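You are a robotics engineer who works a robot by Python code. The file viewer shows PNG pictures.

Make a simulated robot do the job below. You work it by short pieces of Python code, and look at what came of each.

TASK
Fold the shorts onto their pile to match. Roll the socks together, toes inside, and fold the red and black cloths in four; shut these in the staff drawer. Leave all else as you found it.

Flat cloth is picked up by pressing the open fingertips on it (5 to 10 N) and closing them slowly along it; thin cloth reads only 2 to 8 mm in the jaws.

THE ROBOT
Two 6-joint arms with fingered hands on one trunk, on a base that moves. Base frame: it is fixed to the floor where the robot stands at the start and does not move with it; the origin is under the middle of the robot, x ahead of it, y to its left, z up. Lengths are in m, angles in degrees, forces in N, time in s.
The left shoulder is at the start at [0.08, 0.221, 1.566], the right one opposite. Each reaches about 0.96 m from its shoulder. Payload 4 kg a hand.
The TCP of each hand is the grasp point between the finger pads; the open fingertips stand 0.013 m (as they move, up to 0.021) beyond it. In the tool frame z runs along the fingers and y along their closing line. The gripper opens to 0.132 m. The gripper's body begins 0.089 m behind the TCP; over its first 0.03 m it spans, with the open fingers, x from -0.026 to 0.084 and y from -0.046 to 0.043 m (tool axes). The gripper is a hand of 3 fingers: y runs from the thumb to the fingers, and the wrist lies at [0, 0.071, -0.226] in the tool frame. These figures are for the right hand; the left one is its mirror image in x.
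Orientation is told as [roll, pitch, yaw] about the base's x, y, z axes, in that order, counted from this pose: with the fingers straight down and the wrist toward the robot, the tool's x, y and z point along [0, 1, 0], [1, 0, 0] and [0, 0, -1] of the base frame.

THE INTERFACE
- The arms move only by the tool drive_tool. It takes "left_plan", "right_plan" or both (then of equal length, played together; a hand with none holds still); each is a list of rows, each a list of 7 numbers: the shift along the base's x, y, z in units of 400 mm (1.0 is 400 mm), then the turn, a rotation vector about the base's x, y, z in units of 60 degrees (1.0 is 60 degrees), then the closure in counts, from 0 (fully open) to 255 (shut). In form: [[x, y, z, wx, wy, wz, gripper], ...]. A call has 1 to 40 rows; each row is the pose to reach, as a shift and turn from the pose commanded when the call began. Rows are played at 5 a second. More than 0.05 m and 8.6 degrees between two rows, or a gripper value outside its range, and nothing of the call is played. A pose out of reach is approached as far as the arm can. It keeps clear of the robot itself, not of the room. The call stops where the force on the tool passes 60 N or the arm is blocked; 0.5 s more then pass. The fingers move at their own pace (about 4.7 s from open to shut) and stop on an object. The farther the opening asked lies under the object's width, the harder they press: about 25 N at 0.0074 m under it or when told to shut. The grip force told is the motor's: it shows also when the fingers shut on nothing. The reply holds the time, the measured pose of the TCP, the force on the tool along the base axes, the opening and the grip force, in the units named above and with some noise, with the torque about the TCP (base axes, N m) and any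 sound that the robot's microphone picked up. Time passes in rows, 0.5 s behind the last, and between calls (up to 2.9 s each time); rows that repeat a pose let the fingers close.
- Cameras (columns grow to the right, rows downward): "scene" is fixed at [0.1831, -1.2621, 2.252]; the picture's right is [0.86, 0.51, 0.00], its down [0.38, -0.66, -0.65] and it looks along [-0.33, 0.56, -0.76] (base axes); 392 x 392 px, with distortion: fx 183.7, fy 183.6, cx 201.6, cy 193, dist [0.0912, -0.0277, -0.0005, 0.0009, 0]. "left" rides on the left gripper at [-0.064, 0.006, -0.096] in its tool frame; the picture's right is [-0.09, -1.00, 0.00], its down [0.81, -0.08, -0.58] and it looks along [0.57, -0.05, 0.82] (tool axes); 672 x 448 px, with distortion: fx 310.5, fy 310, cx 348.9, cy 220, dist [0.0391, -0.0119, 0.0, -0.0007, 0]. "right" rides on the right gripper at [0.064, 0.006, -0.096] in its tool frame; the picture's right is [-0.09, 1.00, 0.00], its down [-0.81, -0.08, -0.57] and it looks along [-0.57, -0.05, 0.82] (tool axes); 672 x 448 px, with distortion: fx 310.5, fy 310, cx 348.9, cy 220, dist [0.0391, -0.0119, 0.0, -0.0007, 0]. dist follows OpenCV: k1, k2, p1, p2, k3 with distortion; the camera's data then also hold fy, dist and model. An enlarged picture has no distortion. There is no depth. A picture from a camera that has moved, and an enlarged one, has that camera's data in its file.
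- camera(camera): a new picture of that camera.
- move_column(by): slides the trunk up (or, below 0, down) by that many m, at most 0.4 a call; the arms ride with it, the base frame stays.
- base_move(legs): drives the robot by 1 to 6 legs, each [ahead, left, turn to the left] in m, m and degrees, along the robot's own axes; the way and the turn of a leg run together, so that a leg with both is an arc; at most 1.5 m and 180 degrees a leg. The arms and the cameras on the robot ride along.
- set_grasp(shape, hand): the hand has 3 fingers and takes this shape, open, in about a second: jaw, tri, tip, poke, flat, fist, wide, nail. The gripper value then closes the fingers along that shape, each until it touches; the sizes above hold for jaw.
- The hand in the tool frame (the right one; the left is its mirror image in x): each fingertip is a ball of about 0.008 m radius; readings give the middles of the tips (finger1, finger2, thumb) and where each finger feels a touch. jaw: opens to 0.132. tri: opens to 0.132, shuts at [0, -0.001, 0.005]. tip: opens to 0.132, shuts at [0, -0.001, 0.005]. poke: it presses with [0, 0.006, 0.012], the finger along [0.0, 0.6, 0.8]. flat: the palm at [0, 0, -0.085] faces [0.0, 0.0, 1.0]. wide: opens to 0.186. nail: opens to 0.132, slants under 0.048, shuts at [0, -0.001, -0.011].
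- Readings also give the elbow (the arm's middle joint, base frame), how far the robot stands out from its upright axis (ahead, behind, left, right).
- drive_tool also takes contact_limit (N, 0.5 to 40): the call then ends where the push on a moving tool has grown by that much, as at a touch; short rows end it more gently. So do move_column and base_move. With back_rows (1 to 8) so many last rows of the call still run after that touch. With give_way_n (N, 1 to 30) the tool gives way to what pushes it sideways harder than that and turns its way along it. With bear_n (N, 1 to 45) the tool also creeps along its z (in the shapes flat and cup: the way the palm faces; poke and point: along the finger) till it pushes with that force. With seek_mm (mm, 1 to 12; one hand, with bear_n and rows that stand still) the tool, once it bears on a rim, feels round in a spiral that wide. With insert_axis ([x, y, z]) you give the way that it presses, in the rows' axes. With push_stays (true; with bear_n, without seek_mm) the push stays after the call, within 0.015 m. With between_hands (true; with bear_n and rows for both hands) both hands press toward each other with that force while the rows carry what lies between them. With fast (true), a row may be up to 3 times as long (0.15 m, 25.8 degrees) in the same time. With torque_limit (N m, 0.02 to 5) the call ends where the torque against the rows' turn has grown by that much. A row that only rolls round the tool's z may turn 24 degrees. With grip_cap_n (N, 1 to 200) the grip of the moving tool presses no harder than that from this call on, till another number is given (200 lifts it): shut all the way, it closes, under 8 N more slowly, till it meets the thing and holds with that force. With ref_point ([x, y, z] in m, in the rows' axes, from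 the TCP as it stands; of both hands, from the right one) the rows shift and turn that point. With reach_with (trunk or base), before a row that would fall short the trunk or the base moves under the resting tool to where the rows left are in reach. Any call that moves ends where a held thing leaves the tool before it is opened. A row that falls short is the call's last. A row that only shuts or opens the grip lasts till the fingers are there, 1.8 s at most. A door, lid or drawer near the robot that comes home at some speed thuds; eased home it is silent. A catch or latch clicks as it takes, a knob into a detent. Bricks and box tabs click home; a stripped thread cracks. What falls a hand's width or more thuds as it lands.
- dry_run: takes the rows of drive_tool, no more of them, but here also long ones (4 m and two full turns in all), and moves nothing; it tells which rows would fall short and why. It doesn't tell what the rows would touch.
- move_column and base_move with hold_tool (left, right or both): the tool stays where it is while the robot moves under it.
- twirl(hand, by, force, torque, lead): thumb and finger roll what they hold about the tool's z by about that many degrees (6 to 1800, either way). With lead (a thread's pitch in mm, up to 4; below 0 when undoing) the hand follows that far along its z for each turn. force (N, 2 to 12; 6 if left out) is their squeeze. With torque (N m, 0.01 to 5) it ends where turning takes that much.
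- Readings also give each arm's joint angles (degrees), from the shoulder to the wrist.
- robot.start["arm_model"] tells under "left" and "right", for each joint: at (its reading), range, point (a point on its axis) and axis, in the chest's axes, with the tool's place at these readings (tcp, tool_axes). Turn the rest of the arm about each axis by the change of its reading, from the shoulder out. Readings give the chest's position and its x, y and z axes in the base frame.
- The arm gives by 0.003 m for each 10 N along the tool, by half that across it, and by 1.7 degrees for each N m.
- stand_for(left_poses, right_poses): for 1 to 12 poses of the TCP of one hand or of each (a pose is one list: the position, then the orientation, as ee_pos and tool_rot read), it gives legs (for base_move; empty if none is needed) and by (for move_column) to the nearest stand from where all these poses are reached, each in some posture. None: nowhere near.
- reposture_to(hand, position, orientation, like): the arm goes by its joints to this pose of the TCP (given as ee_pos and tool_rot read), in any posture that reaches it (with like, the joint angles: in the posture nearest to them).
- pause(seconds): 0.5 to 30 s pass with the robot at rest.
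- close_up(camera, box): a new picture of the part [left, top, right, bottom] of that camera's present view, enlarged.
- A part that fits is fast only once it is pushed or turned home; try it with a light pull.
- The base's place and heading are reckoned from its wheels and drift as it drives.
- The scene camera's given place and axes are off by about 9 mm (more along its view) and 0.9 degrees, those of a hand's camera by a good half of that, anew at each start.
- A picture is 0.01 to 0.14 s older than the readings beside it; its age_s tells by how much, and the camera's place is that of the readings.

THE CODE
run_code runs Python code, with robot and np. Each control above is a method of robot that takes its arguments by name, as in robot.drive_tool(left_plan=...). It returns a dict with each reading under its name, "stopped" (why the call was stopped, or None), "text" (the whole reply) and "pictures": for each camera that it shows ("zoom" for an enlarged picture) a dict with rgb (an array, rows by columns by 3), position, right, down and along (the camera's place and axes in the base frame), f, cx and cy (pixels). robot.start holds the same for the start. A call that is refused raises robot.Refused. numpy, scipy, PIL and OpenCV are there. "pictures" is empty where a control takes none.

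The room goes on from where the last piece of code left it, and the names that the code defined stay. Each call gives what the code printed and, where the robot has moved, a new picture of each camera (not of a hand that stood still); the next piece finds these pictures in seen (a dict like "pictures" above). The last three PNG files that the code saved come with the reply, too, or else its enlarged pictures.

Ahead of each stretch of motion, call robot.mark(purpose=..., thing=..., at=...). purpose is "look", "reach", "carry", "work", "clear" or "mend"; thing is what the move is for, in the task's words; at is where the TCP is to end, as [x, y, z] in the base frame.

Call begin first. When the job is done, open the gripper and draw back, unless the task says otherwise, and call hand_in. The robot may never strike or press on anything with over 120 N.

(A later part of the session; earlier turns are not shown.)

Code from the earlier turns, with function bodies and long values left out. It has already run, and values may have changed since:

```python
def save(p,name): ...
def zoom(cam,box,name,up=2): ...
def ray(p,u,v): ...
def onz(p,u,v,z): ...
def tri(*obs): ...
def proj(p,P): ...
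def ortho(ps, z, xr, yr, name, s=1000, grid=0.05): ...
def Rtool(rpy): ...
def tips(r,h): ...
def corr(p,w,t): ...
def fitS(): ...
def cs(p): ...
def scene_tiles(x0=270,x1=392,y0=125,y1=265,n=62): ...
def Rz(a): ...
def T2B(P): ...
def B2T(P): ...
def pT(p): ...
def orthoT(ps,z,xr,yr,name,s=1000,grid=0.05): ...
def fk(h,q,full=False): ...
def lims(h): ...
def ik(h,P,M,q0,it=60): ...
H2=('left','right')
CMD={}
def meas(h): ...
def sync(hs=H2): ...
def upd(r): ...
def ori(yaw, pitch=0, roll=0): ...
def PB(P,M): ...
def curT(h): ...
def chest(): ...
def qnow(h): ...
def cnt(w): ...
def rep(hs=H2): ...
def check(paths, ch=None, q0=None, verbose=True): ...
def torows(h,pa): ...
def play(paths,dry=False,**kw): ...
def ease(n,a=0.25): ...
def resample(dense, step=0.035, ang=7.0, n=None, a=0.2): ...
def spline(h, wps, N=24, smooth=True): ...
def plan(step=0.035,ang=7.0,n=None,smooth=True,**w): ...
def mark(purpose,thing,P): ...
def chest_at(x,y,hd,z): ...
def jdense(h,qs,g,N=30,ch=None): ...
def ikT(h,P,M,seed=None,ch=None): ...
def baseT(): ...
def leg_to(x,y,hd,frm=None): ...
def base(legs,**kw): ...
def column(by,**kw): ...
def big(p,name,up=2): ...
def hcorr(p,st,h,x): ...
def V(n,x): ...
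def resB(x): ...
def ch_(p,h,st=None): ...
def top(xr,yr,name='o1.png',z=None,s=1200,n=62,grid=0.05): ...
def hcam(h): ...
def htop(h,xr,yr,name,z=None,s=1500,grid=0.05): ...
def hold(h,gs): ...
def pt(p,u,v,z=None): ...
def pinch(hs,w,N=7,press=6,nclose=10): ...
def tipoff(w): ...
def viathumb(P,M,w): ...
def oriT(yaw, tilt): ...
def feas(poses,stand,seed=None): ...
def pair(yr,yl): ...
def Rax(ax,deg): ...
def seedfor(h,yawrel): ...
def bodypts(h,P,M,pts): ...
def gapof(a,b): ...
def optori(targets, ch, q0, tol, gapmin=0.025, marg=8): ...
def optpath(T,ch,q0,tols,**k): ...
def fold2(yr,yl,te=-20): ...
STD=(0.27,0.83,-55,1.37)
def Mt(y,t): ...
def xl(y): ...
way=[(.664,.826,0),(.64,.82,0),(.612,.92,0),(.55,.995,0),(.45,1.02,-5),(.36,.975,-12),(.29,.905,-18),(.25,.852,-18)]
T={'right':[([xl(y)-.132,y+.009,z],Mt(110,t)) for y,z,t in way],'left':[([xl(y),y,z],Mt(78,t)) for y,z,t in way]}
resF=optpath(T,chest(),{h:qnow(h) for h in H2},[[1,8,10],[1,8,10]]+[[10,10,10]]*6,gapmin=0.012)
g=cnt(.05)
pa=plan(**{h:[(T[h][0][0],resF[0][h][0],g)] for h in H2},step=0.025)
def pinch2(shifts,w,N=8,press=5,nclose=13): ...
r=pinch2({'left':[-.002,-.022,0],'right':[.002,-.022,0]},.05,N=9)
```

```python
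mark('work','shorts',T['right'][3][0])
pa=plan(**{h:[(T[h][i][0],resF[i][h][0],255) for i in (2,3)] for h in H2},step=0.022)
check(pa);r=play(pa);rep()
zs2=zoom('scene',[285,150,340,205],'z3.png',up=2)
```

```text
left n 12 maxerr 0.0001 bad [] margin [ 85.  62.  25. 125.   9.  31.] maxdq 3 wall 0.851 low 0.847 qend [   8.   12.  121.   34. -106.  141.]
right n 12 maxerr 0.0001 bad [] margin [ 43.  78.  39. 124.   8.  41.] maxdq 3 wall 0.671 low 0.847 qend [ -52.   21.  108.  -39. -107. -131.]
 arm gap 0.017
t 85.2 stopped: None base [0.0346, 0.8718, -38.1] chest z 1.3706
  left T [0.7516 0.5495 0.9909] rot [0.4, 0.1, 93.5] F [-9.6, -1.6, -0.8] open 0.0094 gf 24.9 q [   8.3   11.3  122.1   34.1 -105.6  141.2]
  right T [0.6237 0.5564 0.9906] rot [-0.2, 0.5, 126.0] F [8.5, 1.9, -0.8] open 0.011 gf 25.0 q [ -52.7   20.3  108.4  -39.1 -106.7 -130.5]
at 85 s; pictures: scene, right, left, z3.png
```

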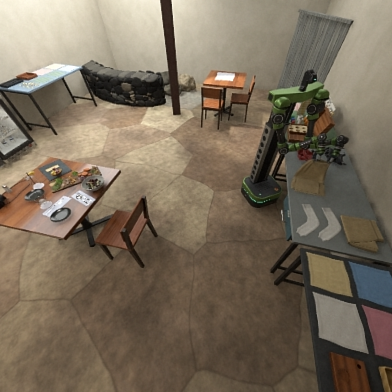

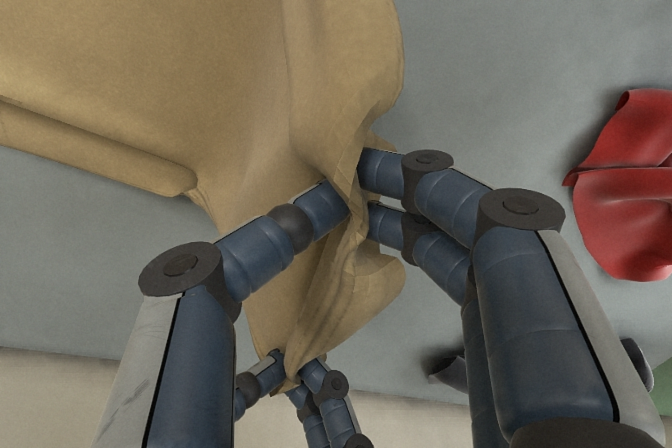

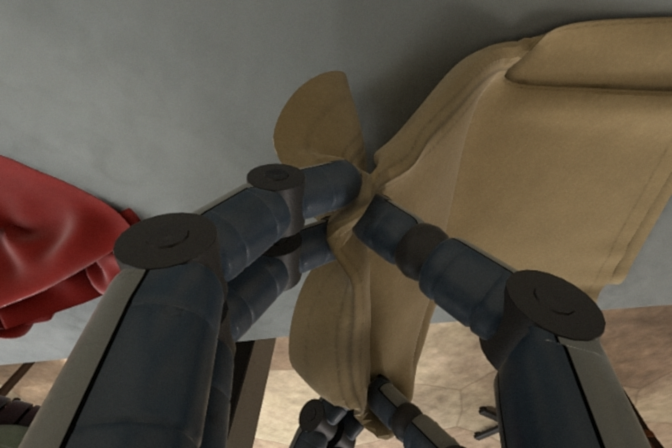

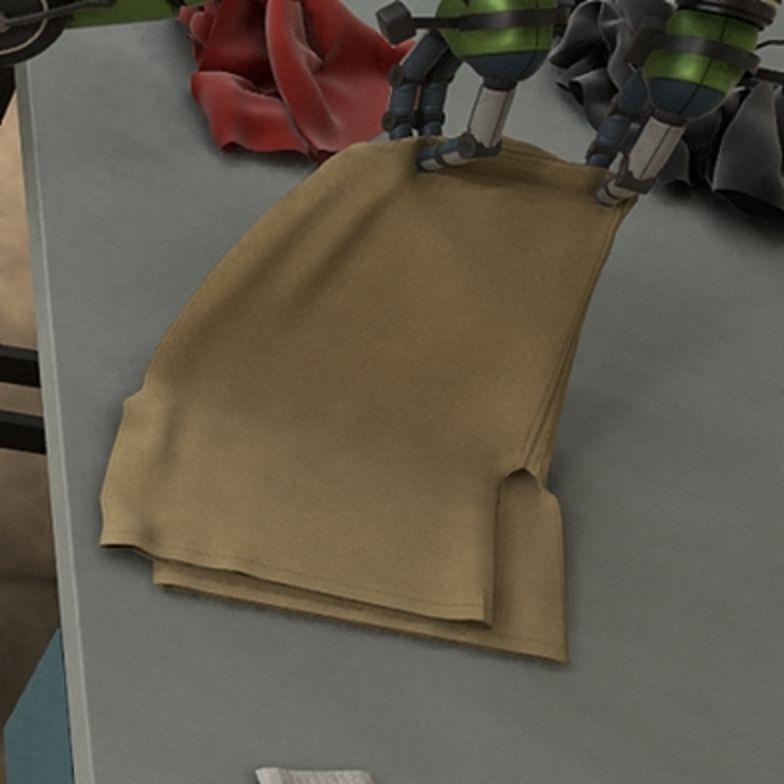

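```python
c=cs(zs2);print('lower hem',pt(c,155,585,.806),pt(c,568,661,.806),'upper hem',pt(c,102,543,.808),pt(c,490,623,.812))
mark('work','shorts',[.604,.259,.852])
off={'left':np.array([-.002,0,0]),'right':np.array([.007,0,0])}
pa=plan(**{h:[(np.array(T[h][i][0])+off[h],resF[i][h][0],255) for i in (4,5,6,7)] for h in H2},step=0.022)
check(pa);r=play(pa);rep()
zs2=zoom('scene',[285,160,340,215],'z3.png',up=2)
```

```text
lower hem [0.4735 0.2383 0.806 ] [0.7535 0.2332 0.806 ] upper hem [0.4379 0.2704 0.808 ] [0.7017 0.2519 0.812 ]
left n 21 maxerr 0.0001 bad [] margin [ 91.  69.  23. 130.   9.  24.] maxdq 9 wall 0.835 low 0.870 qend [-16.  55.  25.  17. -55. 141.]
right n 21 maxerr 0.0000 bad [] margin [ 56.  87.  38. 126.   8.  23.] maxdq 4 wall 0.666 low 0.863 qend [ -13.   33.   65.   -6.  -75. -149.]
 arm gap 0.031
t 90.0 stopped: None base [0.0346, 0.8718, -38.1] chest z 1.3706
  left T [0.7248 0.2482 0.8512] rot [-1.4, -10.8, 94.7] F [-3.7, 0.6, 0.8] open 0.0079 gf 25.0 q [-16.   53.4  28.   16.5 -56.2 142. ]
  right T [0.599  0.2586 0.8521] rot [-6.2, -17.0, 126.5] F [4.1, 1.3, -0.4] open 0.0106 gf 24.7 q [ -12.6   32.3   66.7   -6.6  -76.1 -148.7]
at 90 s; pictures: scene, right, left, z3.png
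```

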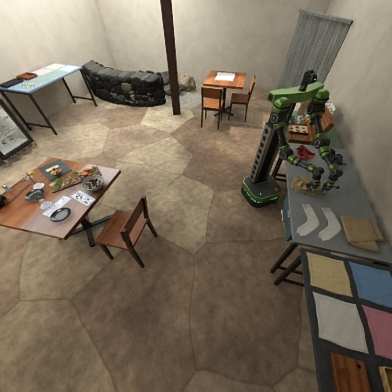

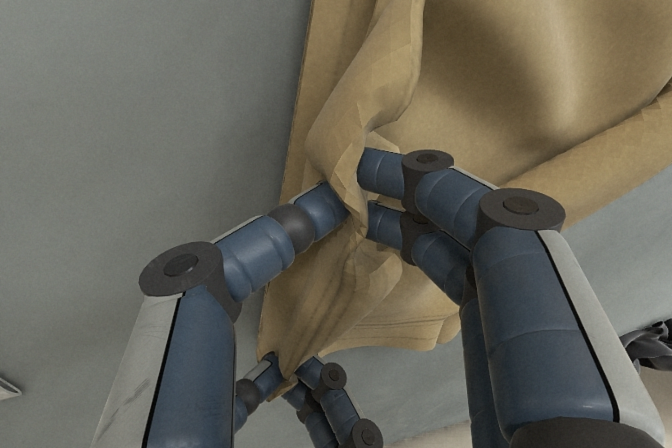

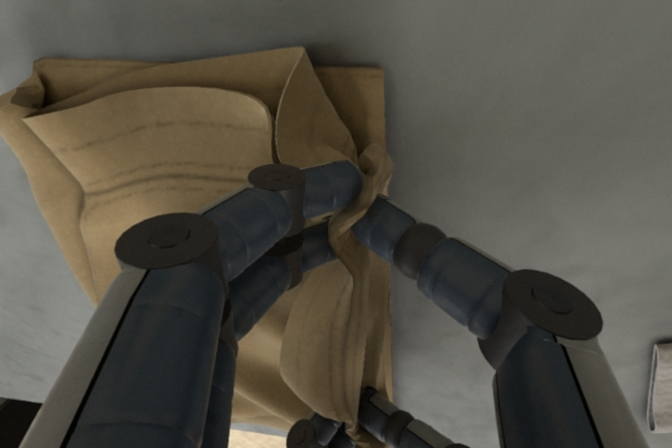

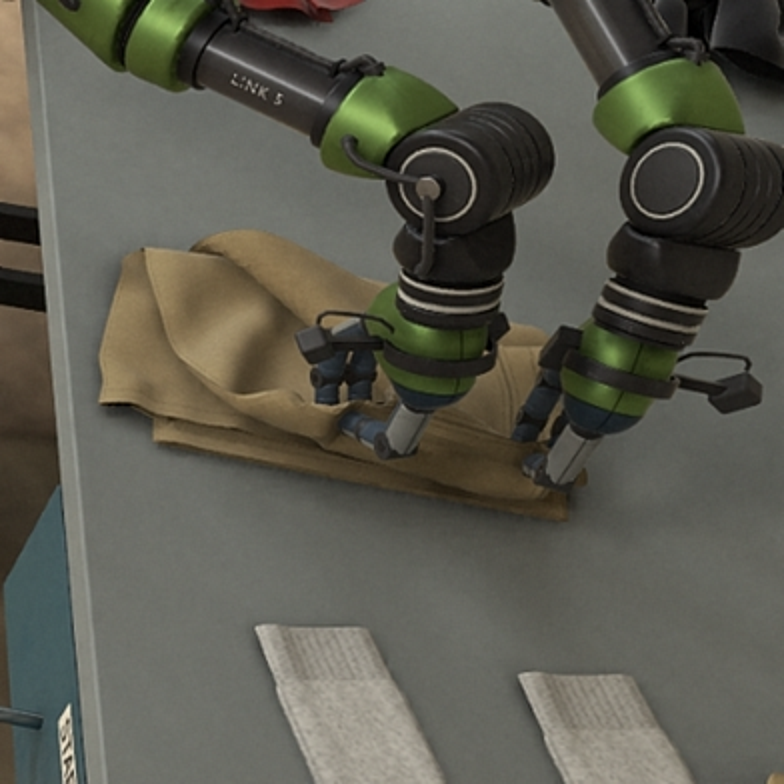

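```python
zs2=zoom('scene',[290,170,334,205],'z3.png',up=3)
pl=hcam('left');pr=hcam('right')
orthoT(pl,.82,(0.40,0.85),(0.15,0.6),'o1.png',2000);orthoT(pr,.82,(0.40,0.85),(0.15,0.6),'o2.png',2000)
```

```text
at 90 s; pictures: z3.png, o1.png, o2.png
```

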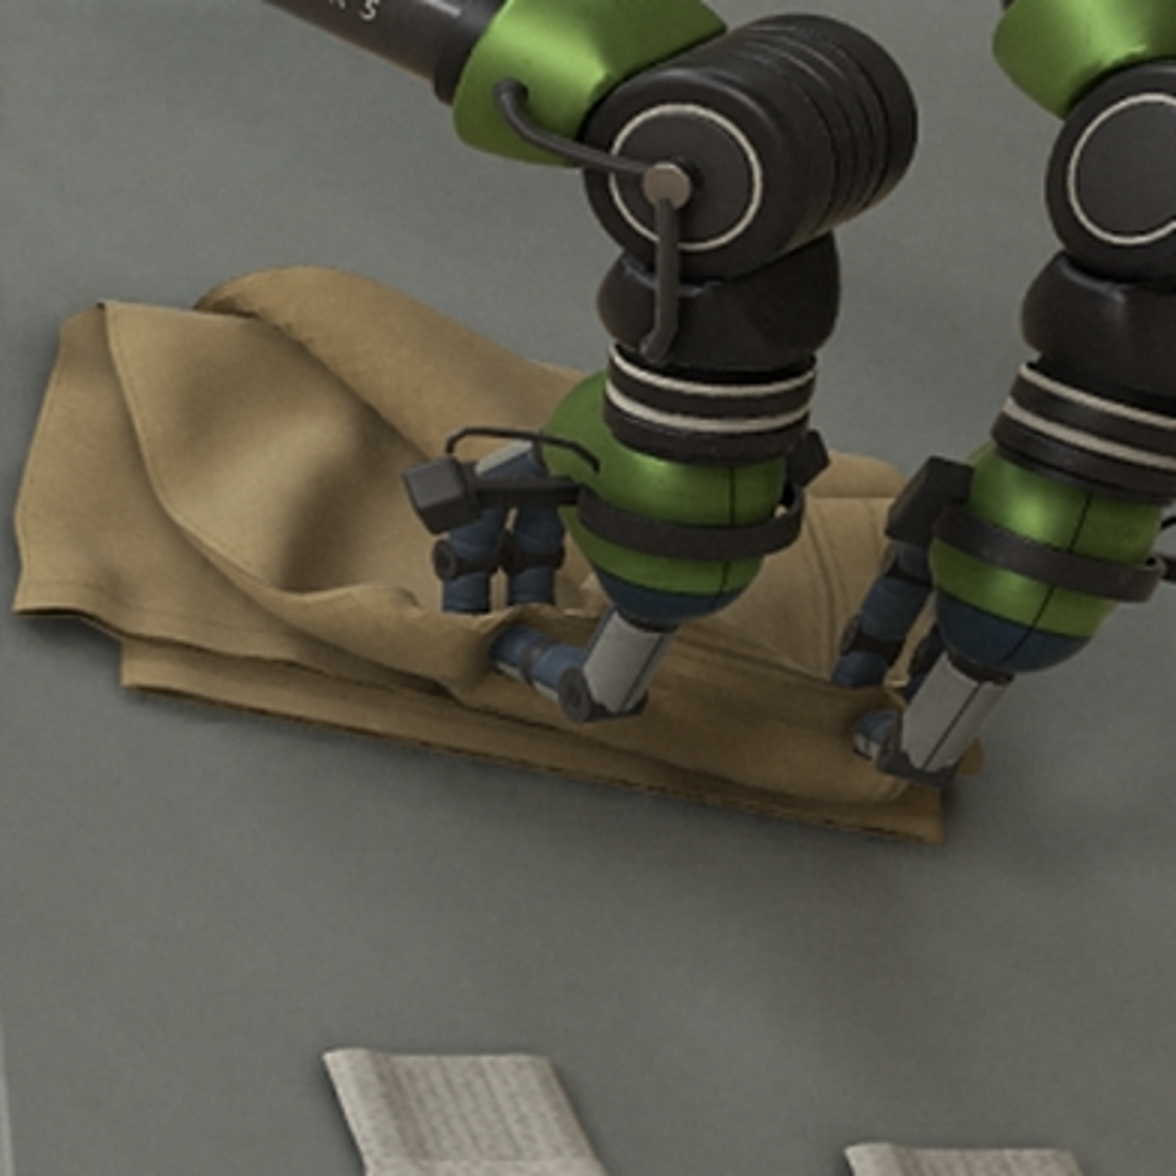

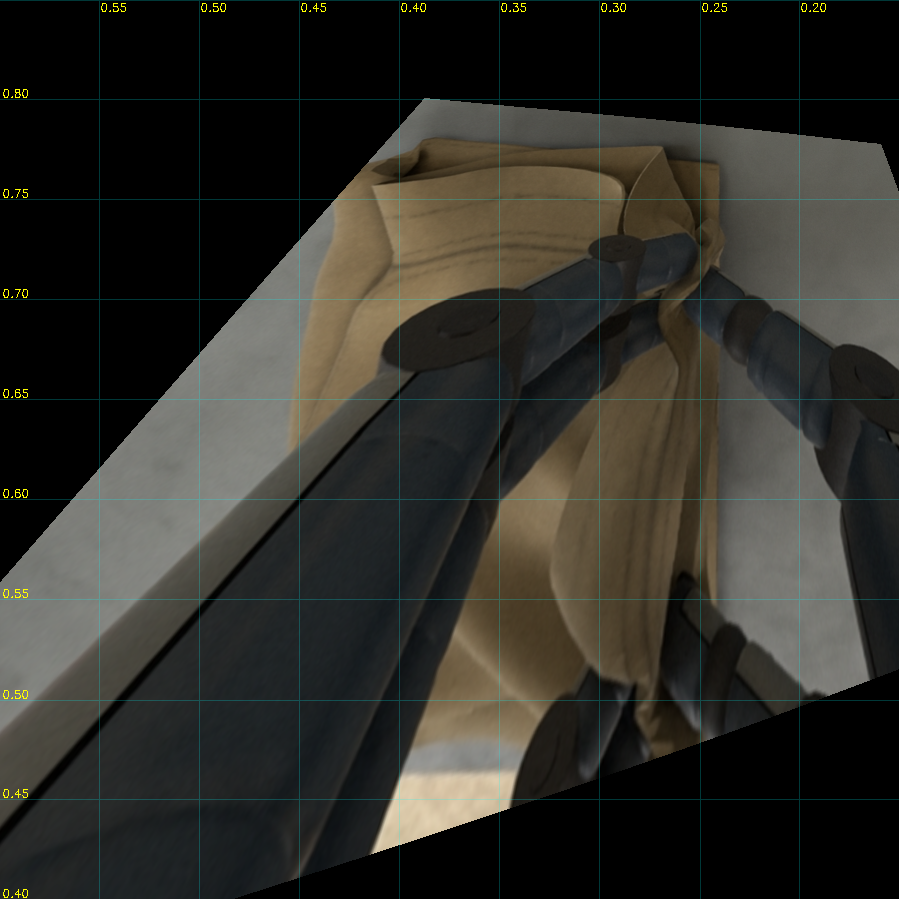

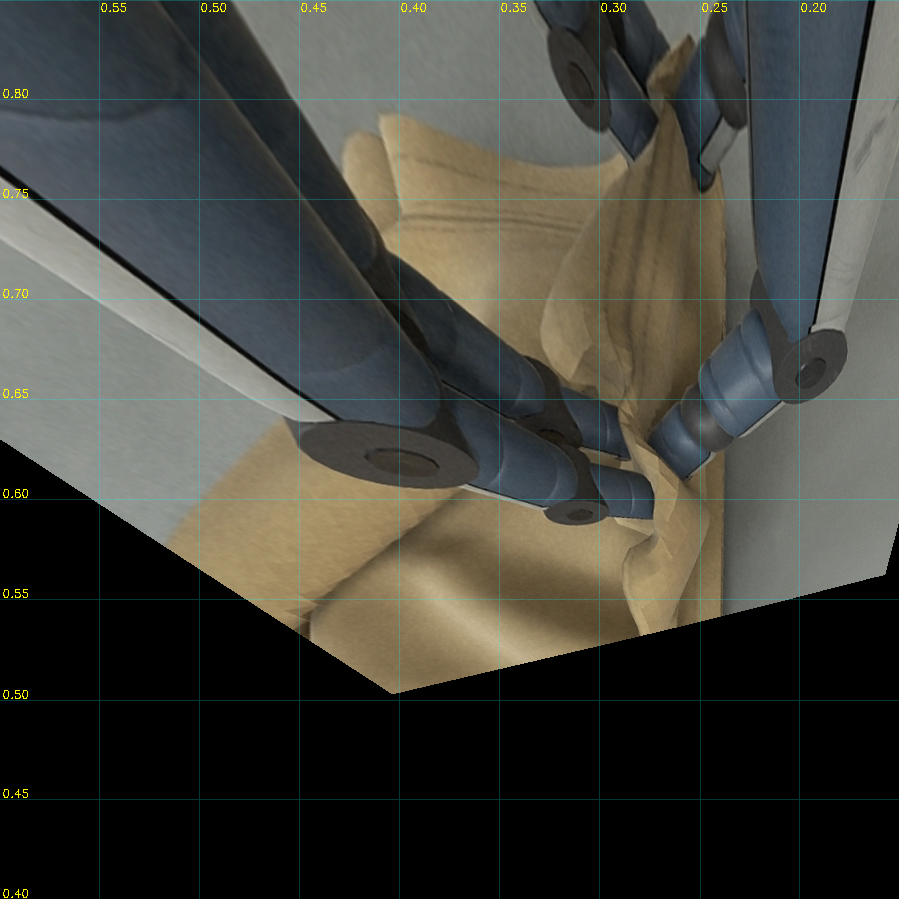

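```python
def viafing(P,M,w): return np.array(P)-M@np.array([0,tipoff(w),0.005])
w=.04;g=cnt(w)
Mr=oriT(100,28);Ml=oriT(82,28)
A=np.array([.612,.315,.858]);B=np.array([.715,.305,.858])
T={'right':[(viafing(A,Mr,w),Mr),(viafing([.60,.15,.823],Mr,w),Mr)],'left':[(viafing(B,Ml,w),Ml),(viafing([.71,.15,.823],Ml,w),Ml)]}
res=optpath(T,chest(),{h:qnow(h) for h in H2},[[5,5,8]]*2,gapmin=0.012)
Pr,Mr0=curT('right');Pl,Ml0=curT('left')
pa=plan(right=[(Pr+[0,0,.003],Mr0,cnt(.03)),(T['right'][0][0],res[0]['right'][0],g)],left=[(Pl+[0,0,.003],Ml0,cnt(.03)),(T['left'][0][0],res[0]['left'][0],g)],step=0.02)
check(pa)
```

```text
0 ('r', [0.0, 0.0, 0.0], 49, [-32.0, 16.0, 85.0, -60.0, -66.0, -113.0]) ('l', [0.0, 0.0, 0.0], 46, [-8.0, 20.0, 79.0, 49.0, -47.0, 126.0]) 0.026
1 ('r', [2.0, -3.0, 9.0], 50, [-13.0, 25.0, 66.0, -49.0, -36.0, -122.0]) ('l', [-9.0, -6.0, 16.0], 7, [-20.0, 47.0, 22.0, 148.0, -11.0, 25.0]) 0.011
right n 9 maxerr 0.0000 bad [] margin [ 75.  82.  62. 104.  40.  24.] maxdq 8 wall 0.650 low 0.869 qend [ -32.   16.   85.  -60.  -66. -113.]
left n 9 maxerr 0.0001 bad [] margin [ 92.  74.  32. 115.  56.  30.] maxdq 10 wall 0.805 low 0.870 qend [ -8.  20.  79.  49. -47. 126.]
 arm gap 0.026
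at 90 s; pictures: none, as the robot has not moved
```

```python
rep()
mark('clear','shorts',T['right'][0][0])
r=play(pa);rep()
zs2=zoom('scene',[290,170,334,205],'z3.png',up=3)
pl=hcam('left');pr=hcam('right')
orthoT(pl,.82,(0.40,0.85),(0.15,0.6),'o1.png',1600);orthoT(pr,.82,(0.40,0.85),(0.15,0.6),'o2.png',1600)
```

```text
t 90.0 stopped: None base [0.0346, 0.8718, -38.1] chest z 1.3706
  left T [0.7248 0.2482 0.8512] rot [-1.4, -10.8, 94.7] F [-3.7, 0.6, 0.8] open 0.0079 gf 25.0 q [-16.   53.4  28.   16.5 -56.2 142. ]
  right T [0.599  0.2586 0.8521] rot [-6.2, -17.0, 126.5] F [4.1, 1.3, -0.4] open 0.0106 gf 24.7 q [ -12.6   32.3   66.7   -6.6  -76.1 -148.7]
t 92.3 stopped: None base [0.0346, 0.8718, -38.1] chest z 1.3706
  left T [0.7149 0.2817 0.8764] rot [-0.5, 27.8, 97.9] F [0.3, -2.5, 0.1] open 0.0394 gf 0.1 q [ -8.1  19.5  79.4  47.7 -46.4 127.3]
  right T [0.6134 0.2923 0.8751] rot [0.3, 28.0, 115.7] F [0.3, -0.8, 0.4] open 0.0392 gf 0.1 q [ -32.4   15.    85.4  -60.3  -66.  -113.2]
at 92 s; pictures: scene, right, left, z3.png, o1.png, o2.png
```

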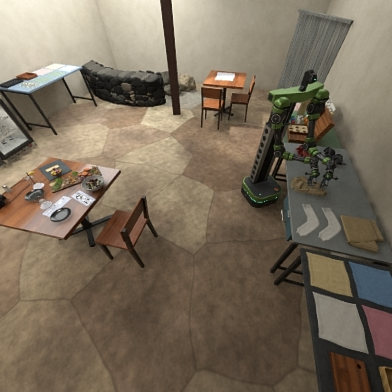

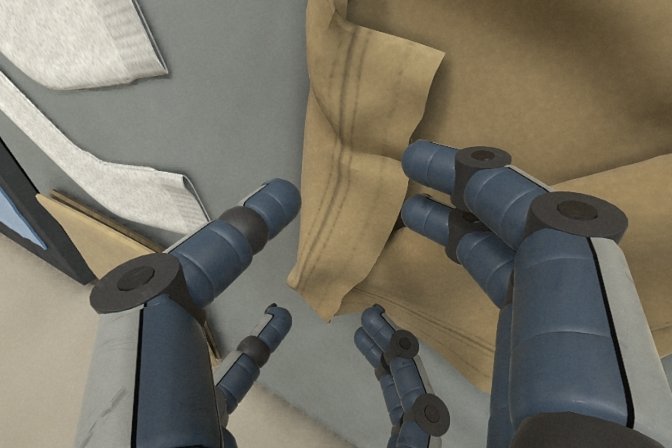

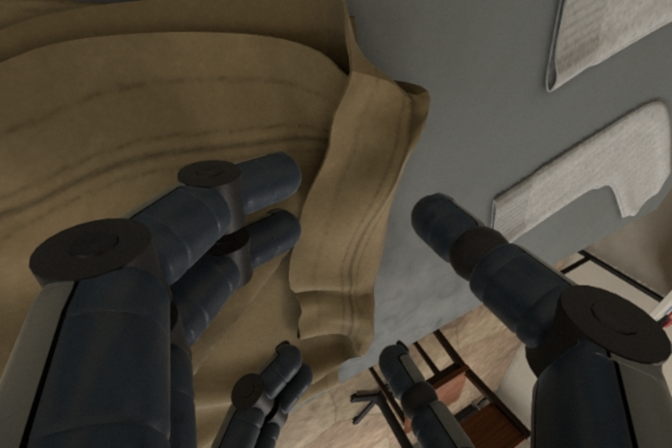

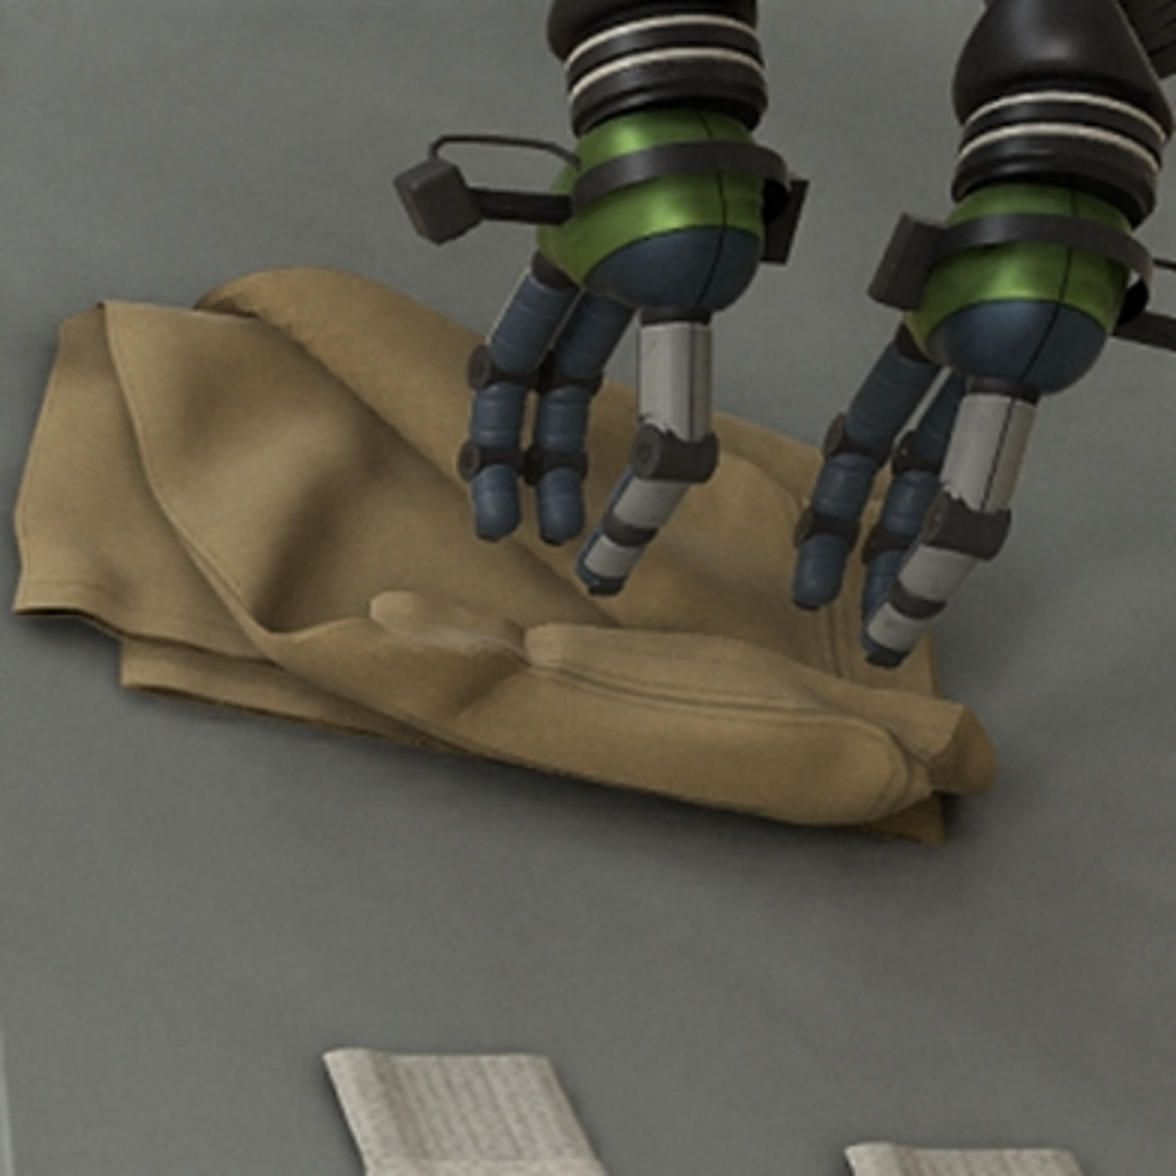

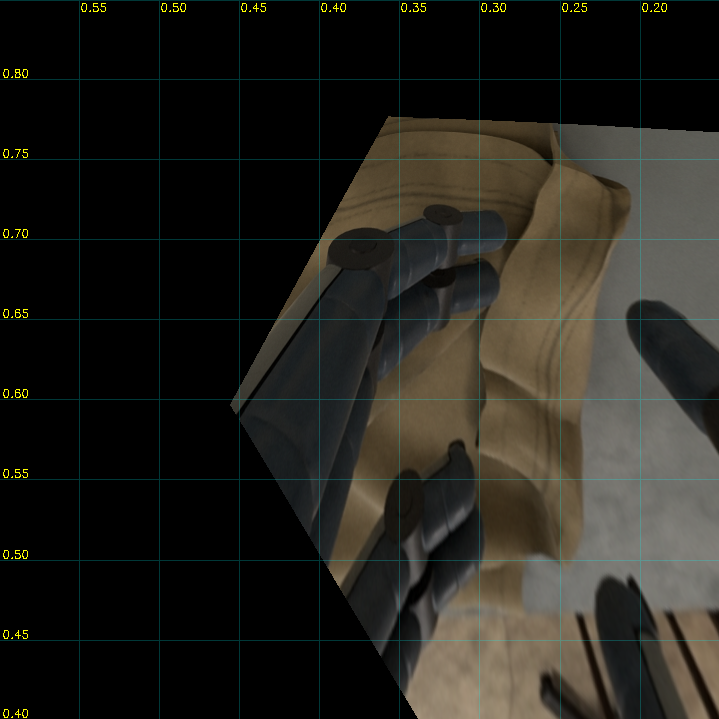

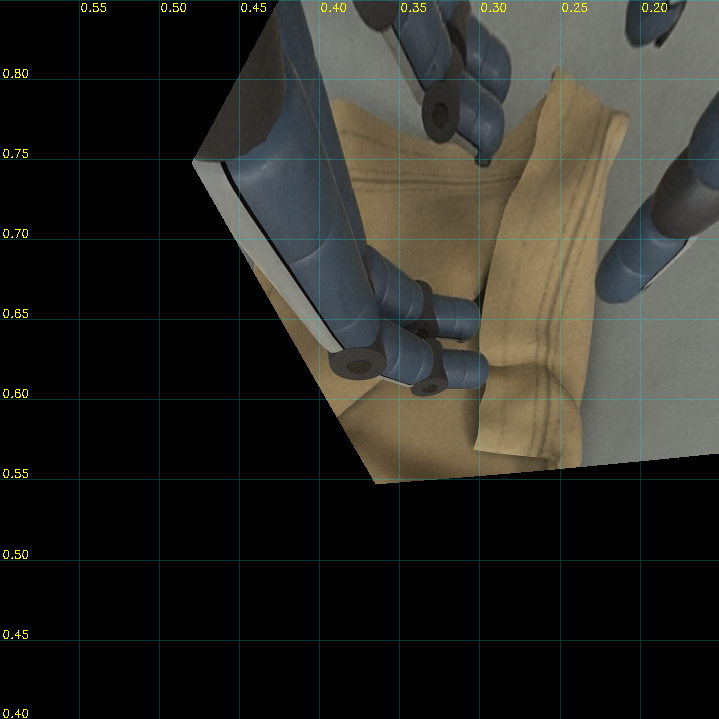

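```python
Mr=oriT(100,28);Ml=oriT(82,28)
mark('work','shorts',viafing([.61,.135,.821],Mr,w))
pa=plan(right=[(viafing([.615,.318,.831],Mr,w),Mr,g),(viafing([.613,.25,.829],Mr,w),Mr,g),(viafing([.610,.195,.823],Mr,w),Mr,g),(viafing([.607,.135,.821],Mr,w),Mr,g)],
        left=[(viafing([.718,.298,.838],Ml,w),Ml,g),(viafing([.716,.245,.833],Ml,w),Ml,g),(viafing([.714,.20,.826],Ml,w),Ml,g),(viafing([.712,.168,.824],Ml,w),Ml,g)],step=0.014)
check(pa);play(pa,dry=True)
```

```text
right n 19 maxerr 0.0001 bad [] margin [ 74.  82.  51. 101.  50.  60.] maxdq 2 wall 0.652 low 0.833 qend [ -15.   32.   53.  -63.  -43. -107.]
left n 19 maxerr 0.0049 bad [17, 18] margin [93. 69.  8. 73. 69. 46.] maxdq 12 wall 0.805 low 0.836 qend [-14.  55.  10.  91. -27.  77.]
 arm gap 0.024
left hand would fall short: row 18, 19 (row 18: the arm is stretched; short by 0.004 m and 0.0 degrees; the last pose is in reach with the trunk moved by -0.15 m; with reach_with the robot looks for a place from which the rows are in reach)
left fingertips at the last pose, as now bent (base frame): [[0.656, 0.355, 0.825], [0.632, 0.351, 0.825], [0.651, 0.304, 0.852]]
right fingertips at the last pose, as now bent (base frame): [[0.536, 0.287, 0.821], [0.557, 0.297, 0.821], [0.568, 0.247, 0.849]]
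at 92 s; pictures: scene
```

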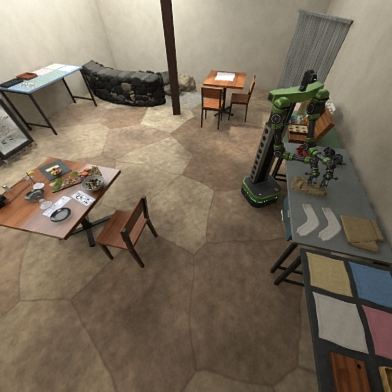

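```python
pa=plan(right=[(viafing([.615,.318,.831],Mr,w),Mr,g),(viafing([.613,.25,.829],Mr,w),Mr,g),(viafing([.610,.195,.823],Mr,w),Mr,g),(viafing([.607,.135,.821],Mr,w),Mr,g)],
        left=[(viafing([.718,.298,.838],Ml,w),Ml,g),(viafing([.716,.245,.833],Ml,w),Ml,g),(viafing([.714,.21,.826],Ml,w),Ml,g),(viafing([.712,.182,.824],Ml,w),Ml,g)],step=0.014)
check(pa);r=play(pa);rep()
zs2=zoom('scene',[290,170,340,212],'z3.png',up=3)
```

```text
right n 19 maxerr 0.0001 bad [] margin [ 74.  82.  51. 101.  50.  60.] maxdq 2 wall 0.652 low 0.833 qend [ -15.   32.   53.  -63.  -43. -107.]
left n 19 maxerr 0.0001 bad [] margin [93. 77. 25. 90. 69. 46.] maxdq 4 wall 0.805 low 0.836 qend [-14.  47.  27.  74. -29.  95.]
 arm gap 0.024
t 97.5 stopped: None base [0.0346, 0.8718, -38.1] chest z 1.3706
  left T [0.7122 0.1589 0.8421] rot [-0.5, 27.8, 98.0] F [-0.4, -1.4, 0.4] open 0.0396 gf 0.2 q [-13.7  44.8  31.2  69.7 -29.2 100.2]
  right T [0.6082 0.112  0.8384] rot [0.3, 28.0, 115.7] F [0.2, -0.5, 0.8] open 0.0394 gf 0.0 q [ -14.9   30.8   55.3  -62.1  -43.9 -108.3]
at 97 s; pictures: scene, right, left, z3.png
```

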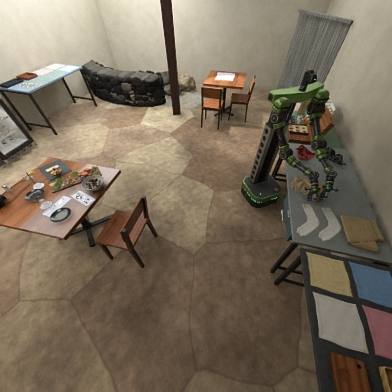

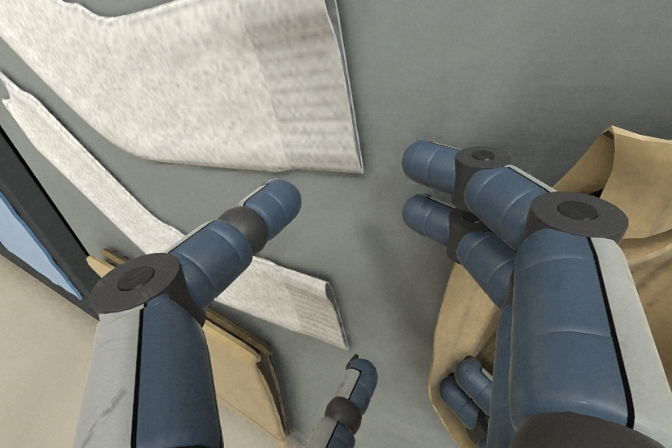

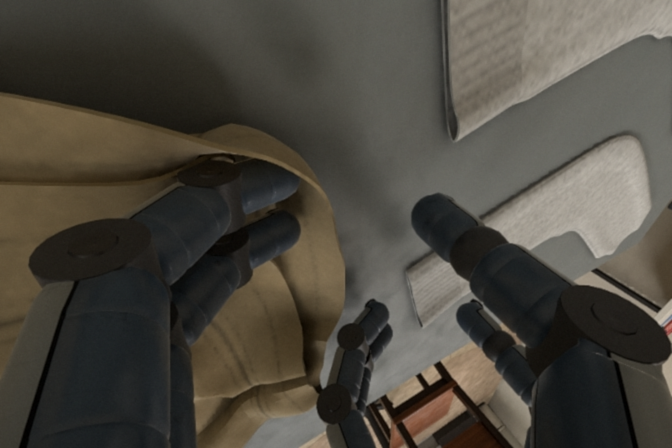

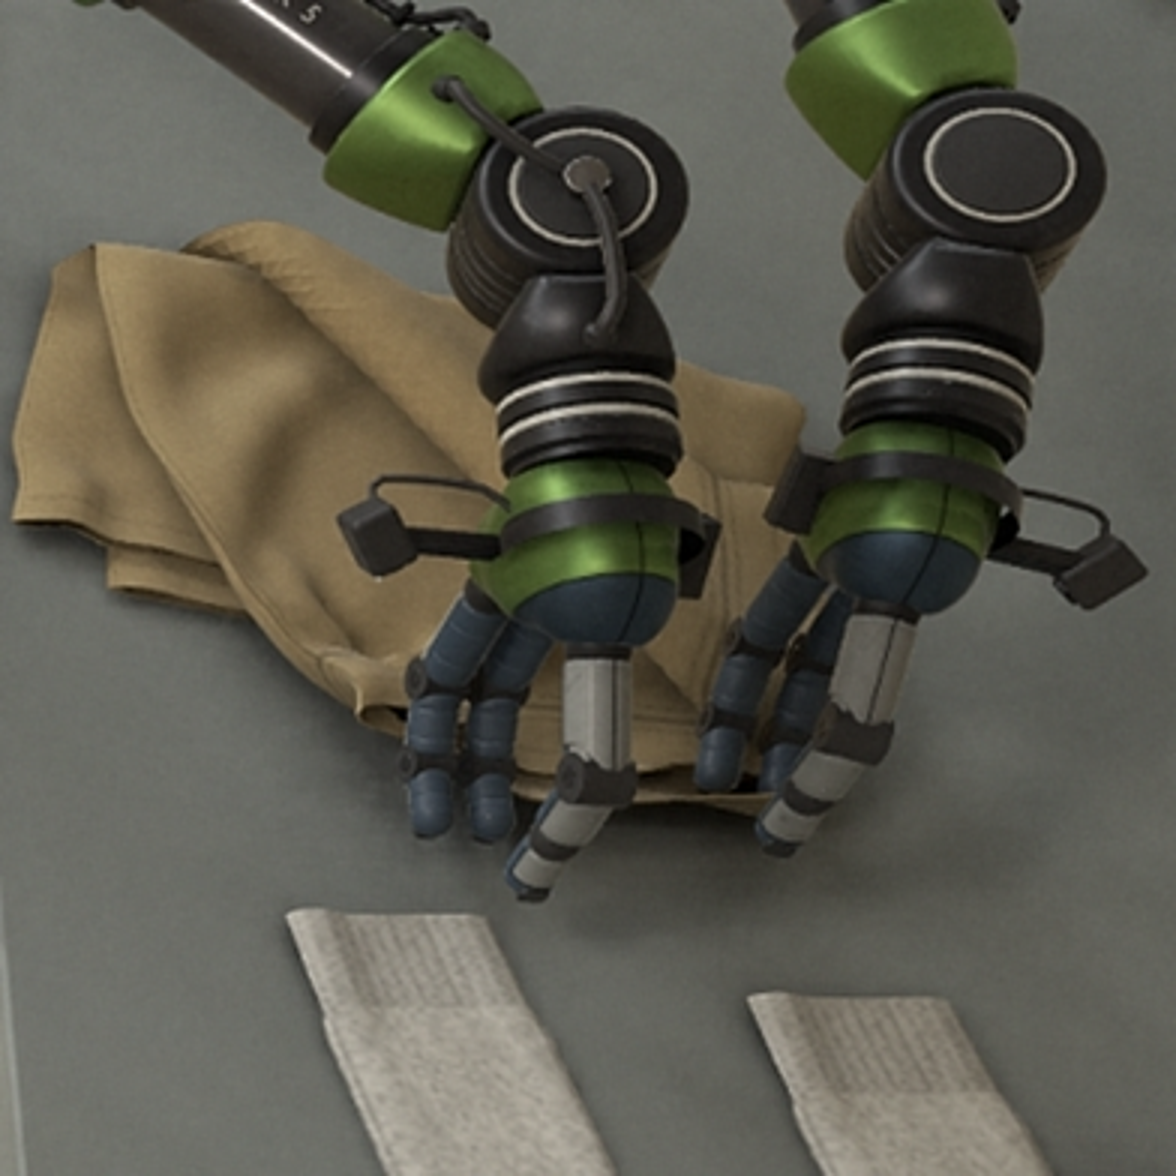

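```python
mark('reach','shorts',[.745,.40,.93])
g=cnt(.045)
Pl,Ml0=curT('left');Pr,Mr0=curT('right')
pa=plan(left=[(Pl+[0,.005,.05],Ml0,g),([.73,.28,.94],oriT(90,12),g),([.745,.40,.935],oriT(100,0),g)],
        right=[(Pr+[-.01,.01,.05],Mr0,g),([.50,.26,.94],oriT(105,20),g),([.42,.42,.94],oriT(110,15),g)],step=0.03)
check(pa);r=play(pa);rep()
zs2=zoom('scene',[290,170,340,212],'z3.png',up=3)
pl=hcam('left');pr=hcam('right')
orthoT(pl,.82,(0.40,0.85),(0.10,0.6),'o1.png',1600);orthoT(pr,.82,(0.40,0.85),(0.10,0.6),'o2.png',1600)
```

```text
left n 17 maxerr 0.0001 bad [] margin [93. 80. 32. 97. 35.  9.] maxdq 12 wall 0.827 low 0.847 qend [ -7.  20.  98.  12. -80. 163.]
right n 17 maxerr 0.0000 bad [] margin [ 75.  51.  12. 103.  35.  28.] maxdq 9 wall 0.644 low 0.844 qend [ -32.  -15.  135.  -39.  -80. -139.]
 arm gap 0.038
t 102.2 stopped: None base [0.0346, 0.8718, -38.1] chest z 1.3706
  left T [0.7483 0.3996 0.9353] rot [-0.5, -0.1, 115.6] F [0.2, 0.2, -0.2] open 0.0448 gf 0.0 q [ -7.   20.6  97.7  12.  -80.1 162.6]
  right T [0.4173 0.4198 0.9406] rot [0.0, 15.1, 125.6] F [0.8, -1.0, 0.5] open 0.0442 gf 0.2 q [ -32.1  -15.2  135.9  -38.6  -79.8 -139.2]
at 102 s; pictures: scene, right, left, z3.png, o1.png, o2.png
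```

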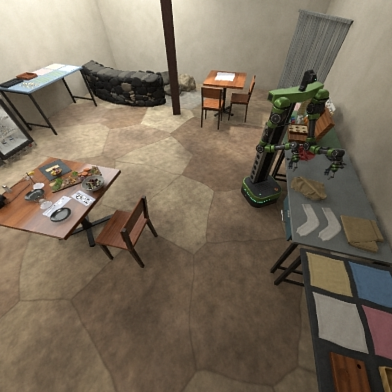

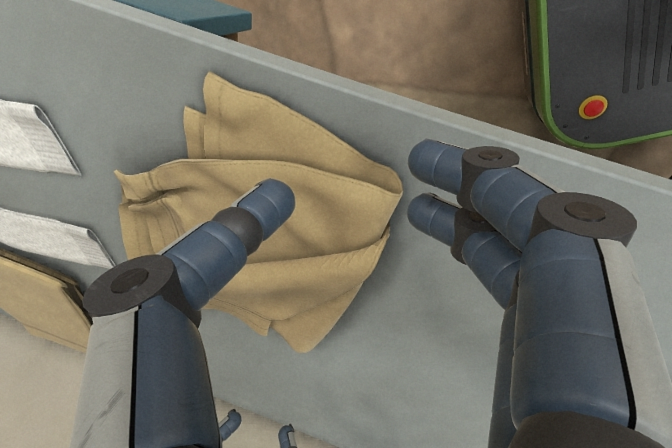

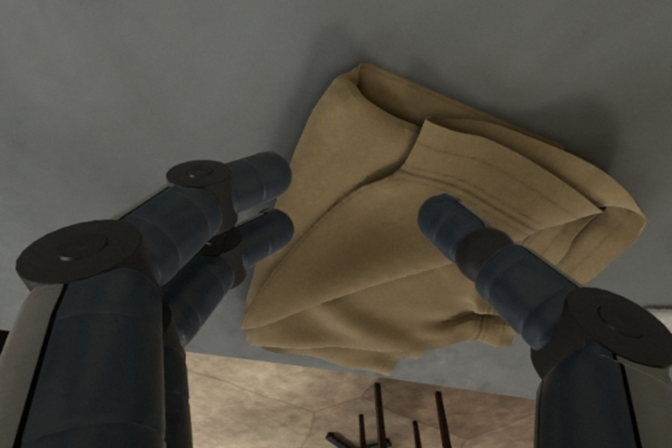

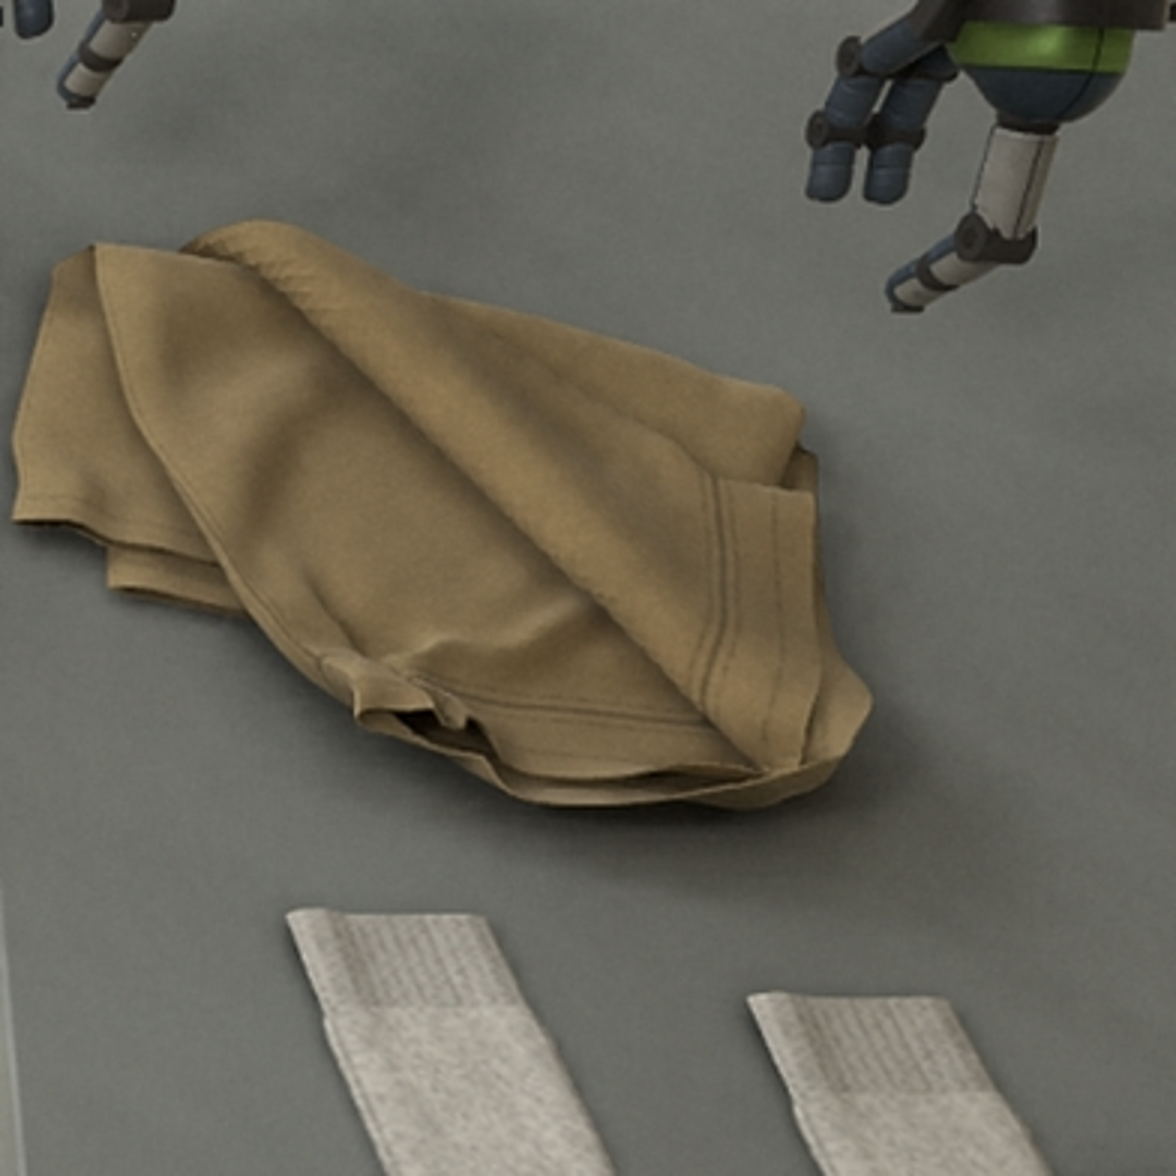

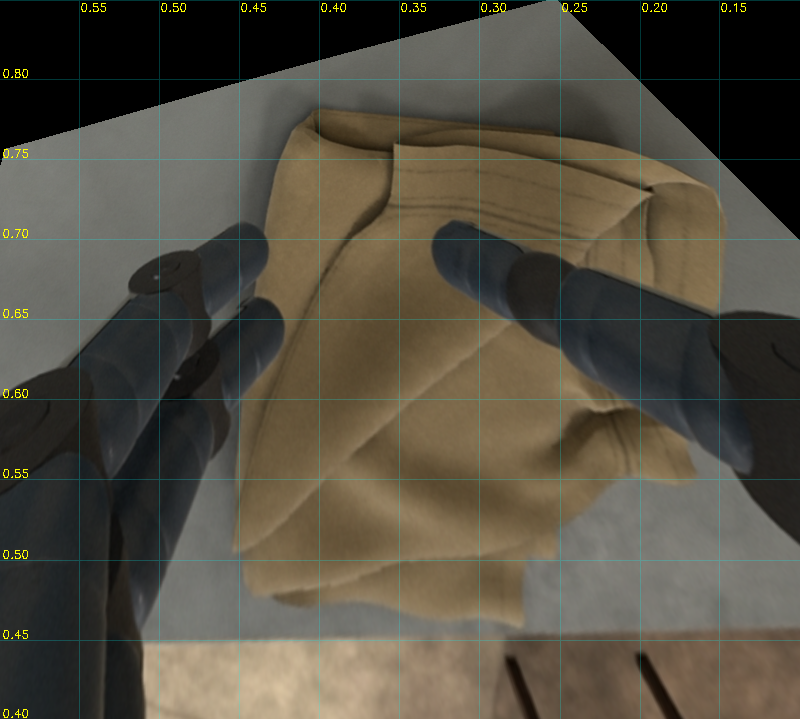

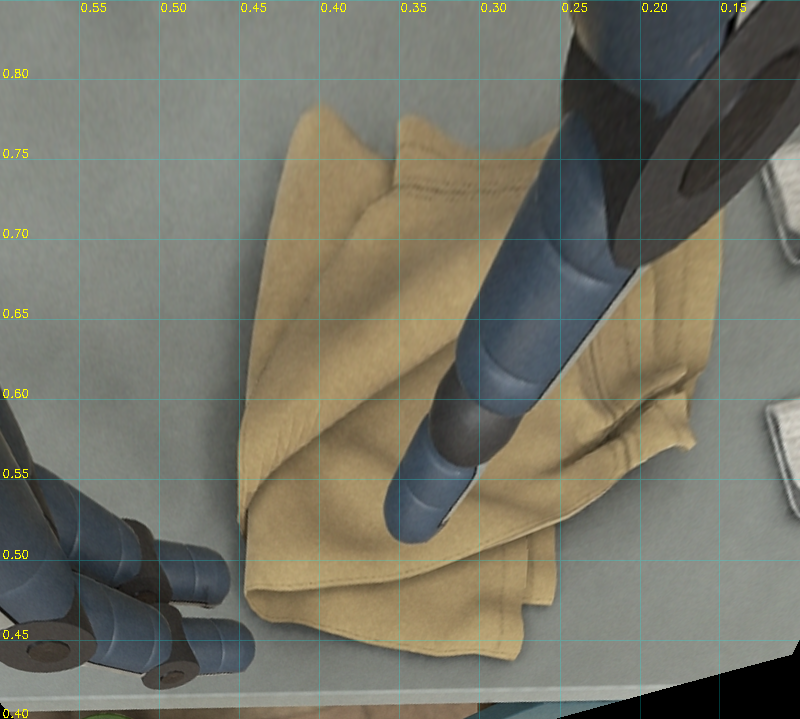

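```python
c=cs(zs2)
def triT(*o): X,e=tri(*o);return B2T(X).round(4),e
print('corner',triT((pl,426,120),(c,812,492)))
print('band low',triT((pl,404,168),(c,715,478)))
print('fold end',triT((pl,360,65),(c,800,405)))
print('crease end',triT((pl,601,209),(c,765,770)))
print('U corner',triT((pr,114,171),(c,357,718)))
print('U fold end',triT((pr,402,190),(c,95,245)))
print('L hem',triT((pr,185,106),(c,108,585)),'U hem',triT((pr,208,71),(c,13,519)))
zz=zoom('left',[320,40,560,220],'z1.png',up=2)
```

```text
corner (array([0.7595, 0.353 , 0.8199]), [0.0002, 0.0002])
band low (array([0.7225, 0.3538, 0.8178]), [0.0004, 0.0004])
fold end (array([0.7725, 0.4077, 0.815 ]), [0.0075, 0.0075])
crease end (array([0.7234, 0.1904, 0.8133]), [0.0054, 0.0054])
U corner (array([0.5614, 0.1736, 0.8244]), [0.0045, 0.0045])
U fold end (array([0.4814, 0.447 , 0.8112]), [0.0002, 0.0002])
L hem (array([0.4773, 0.244 , 0.8041]), [0.0033, 0.0033]) U hem (array([0.4396, 0.27  , 0.8071]), [0.0029, 0.0029])
at 102 s; pictures: z1.png
```

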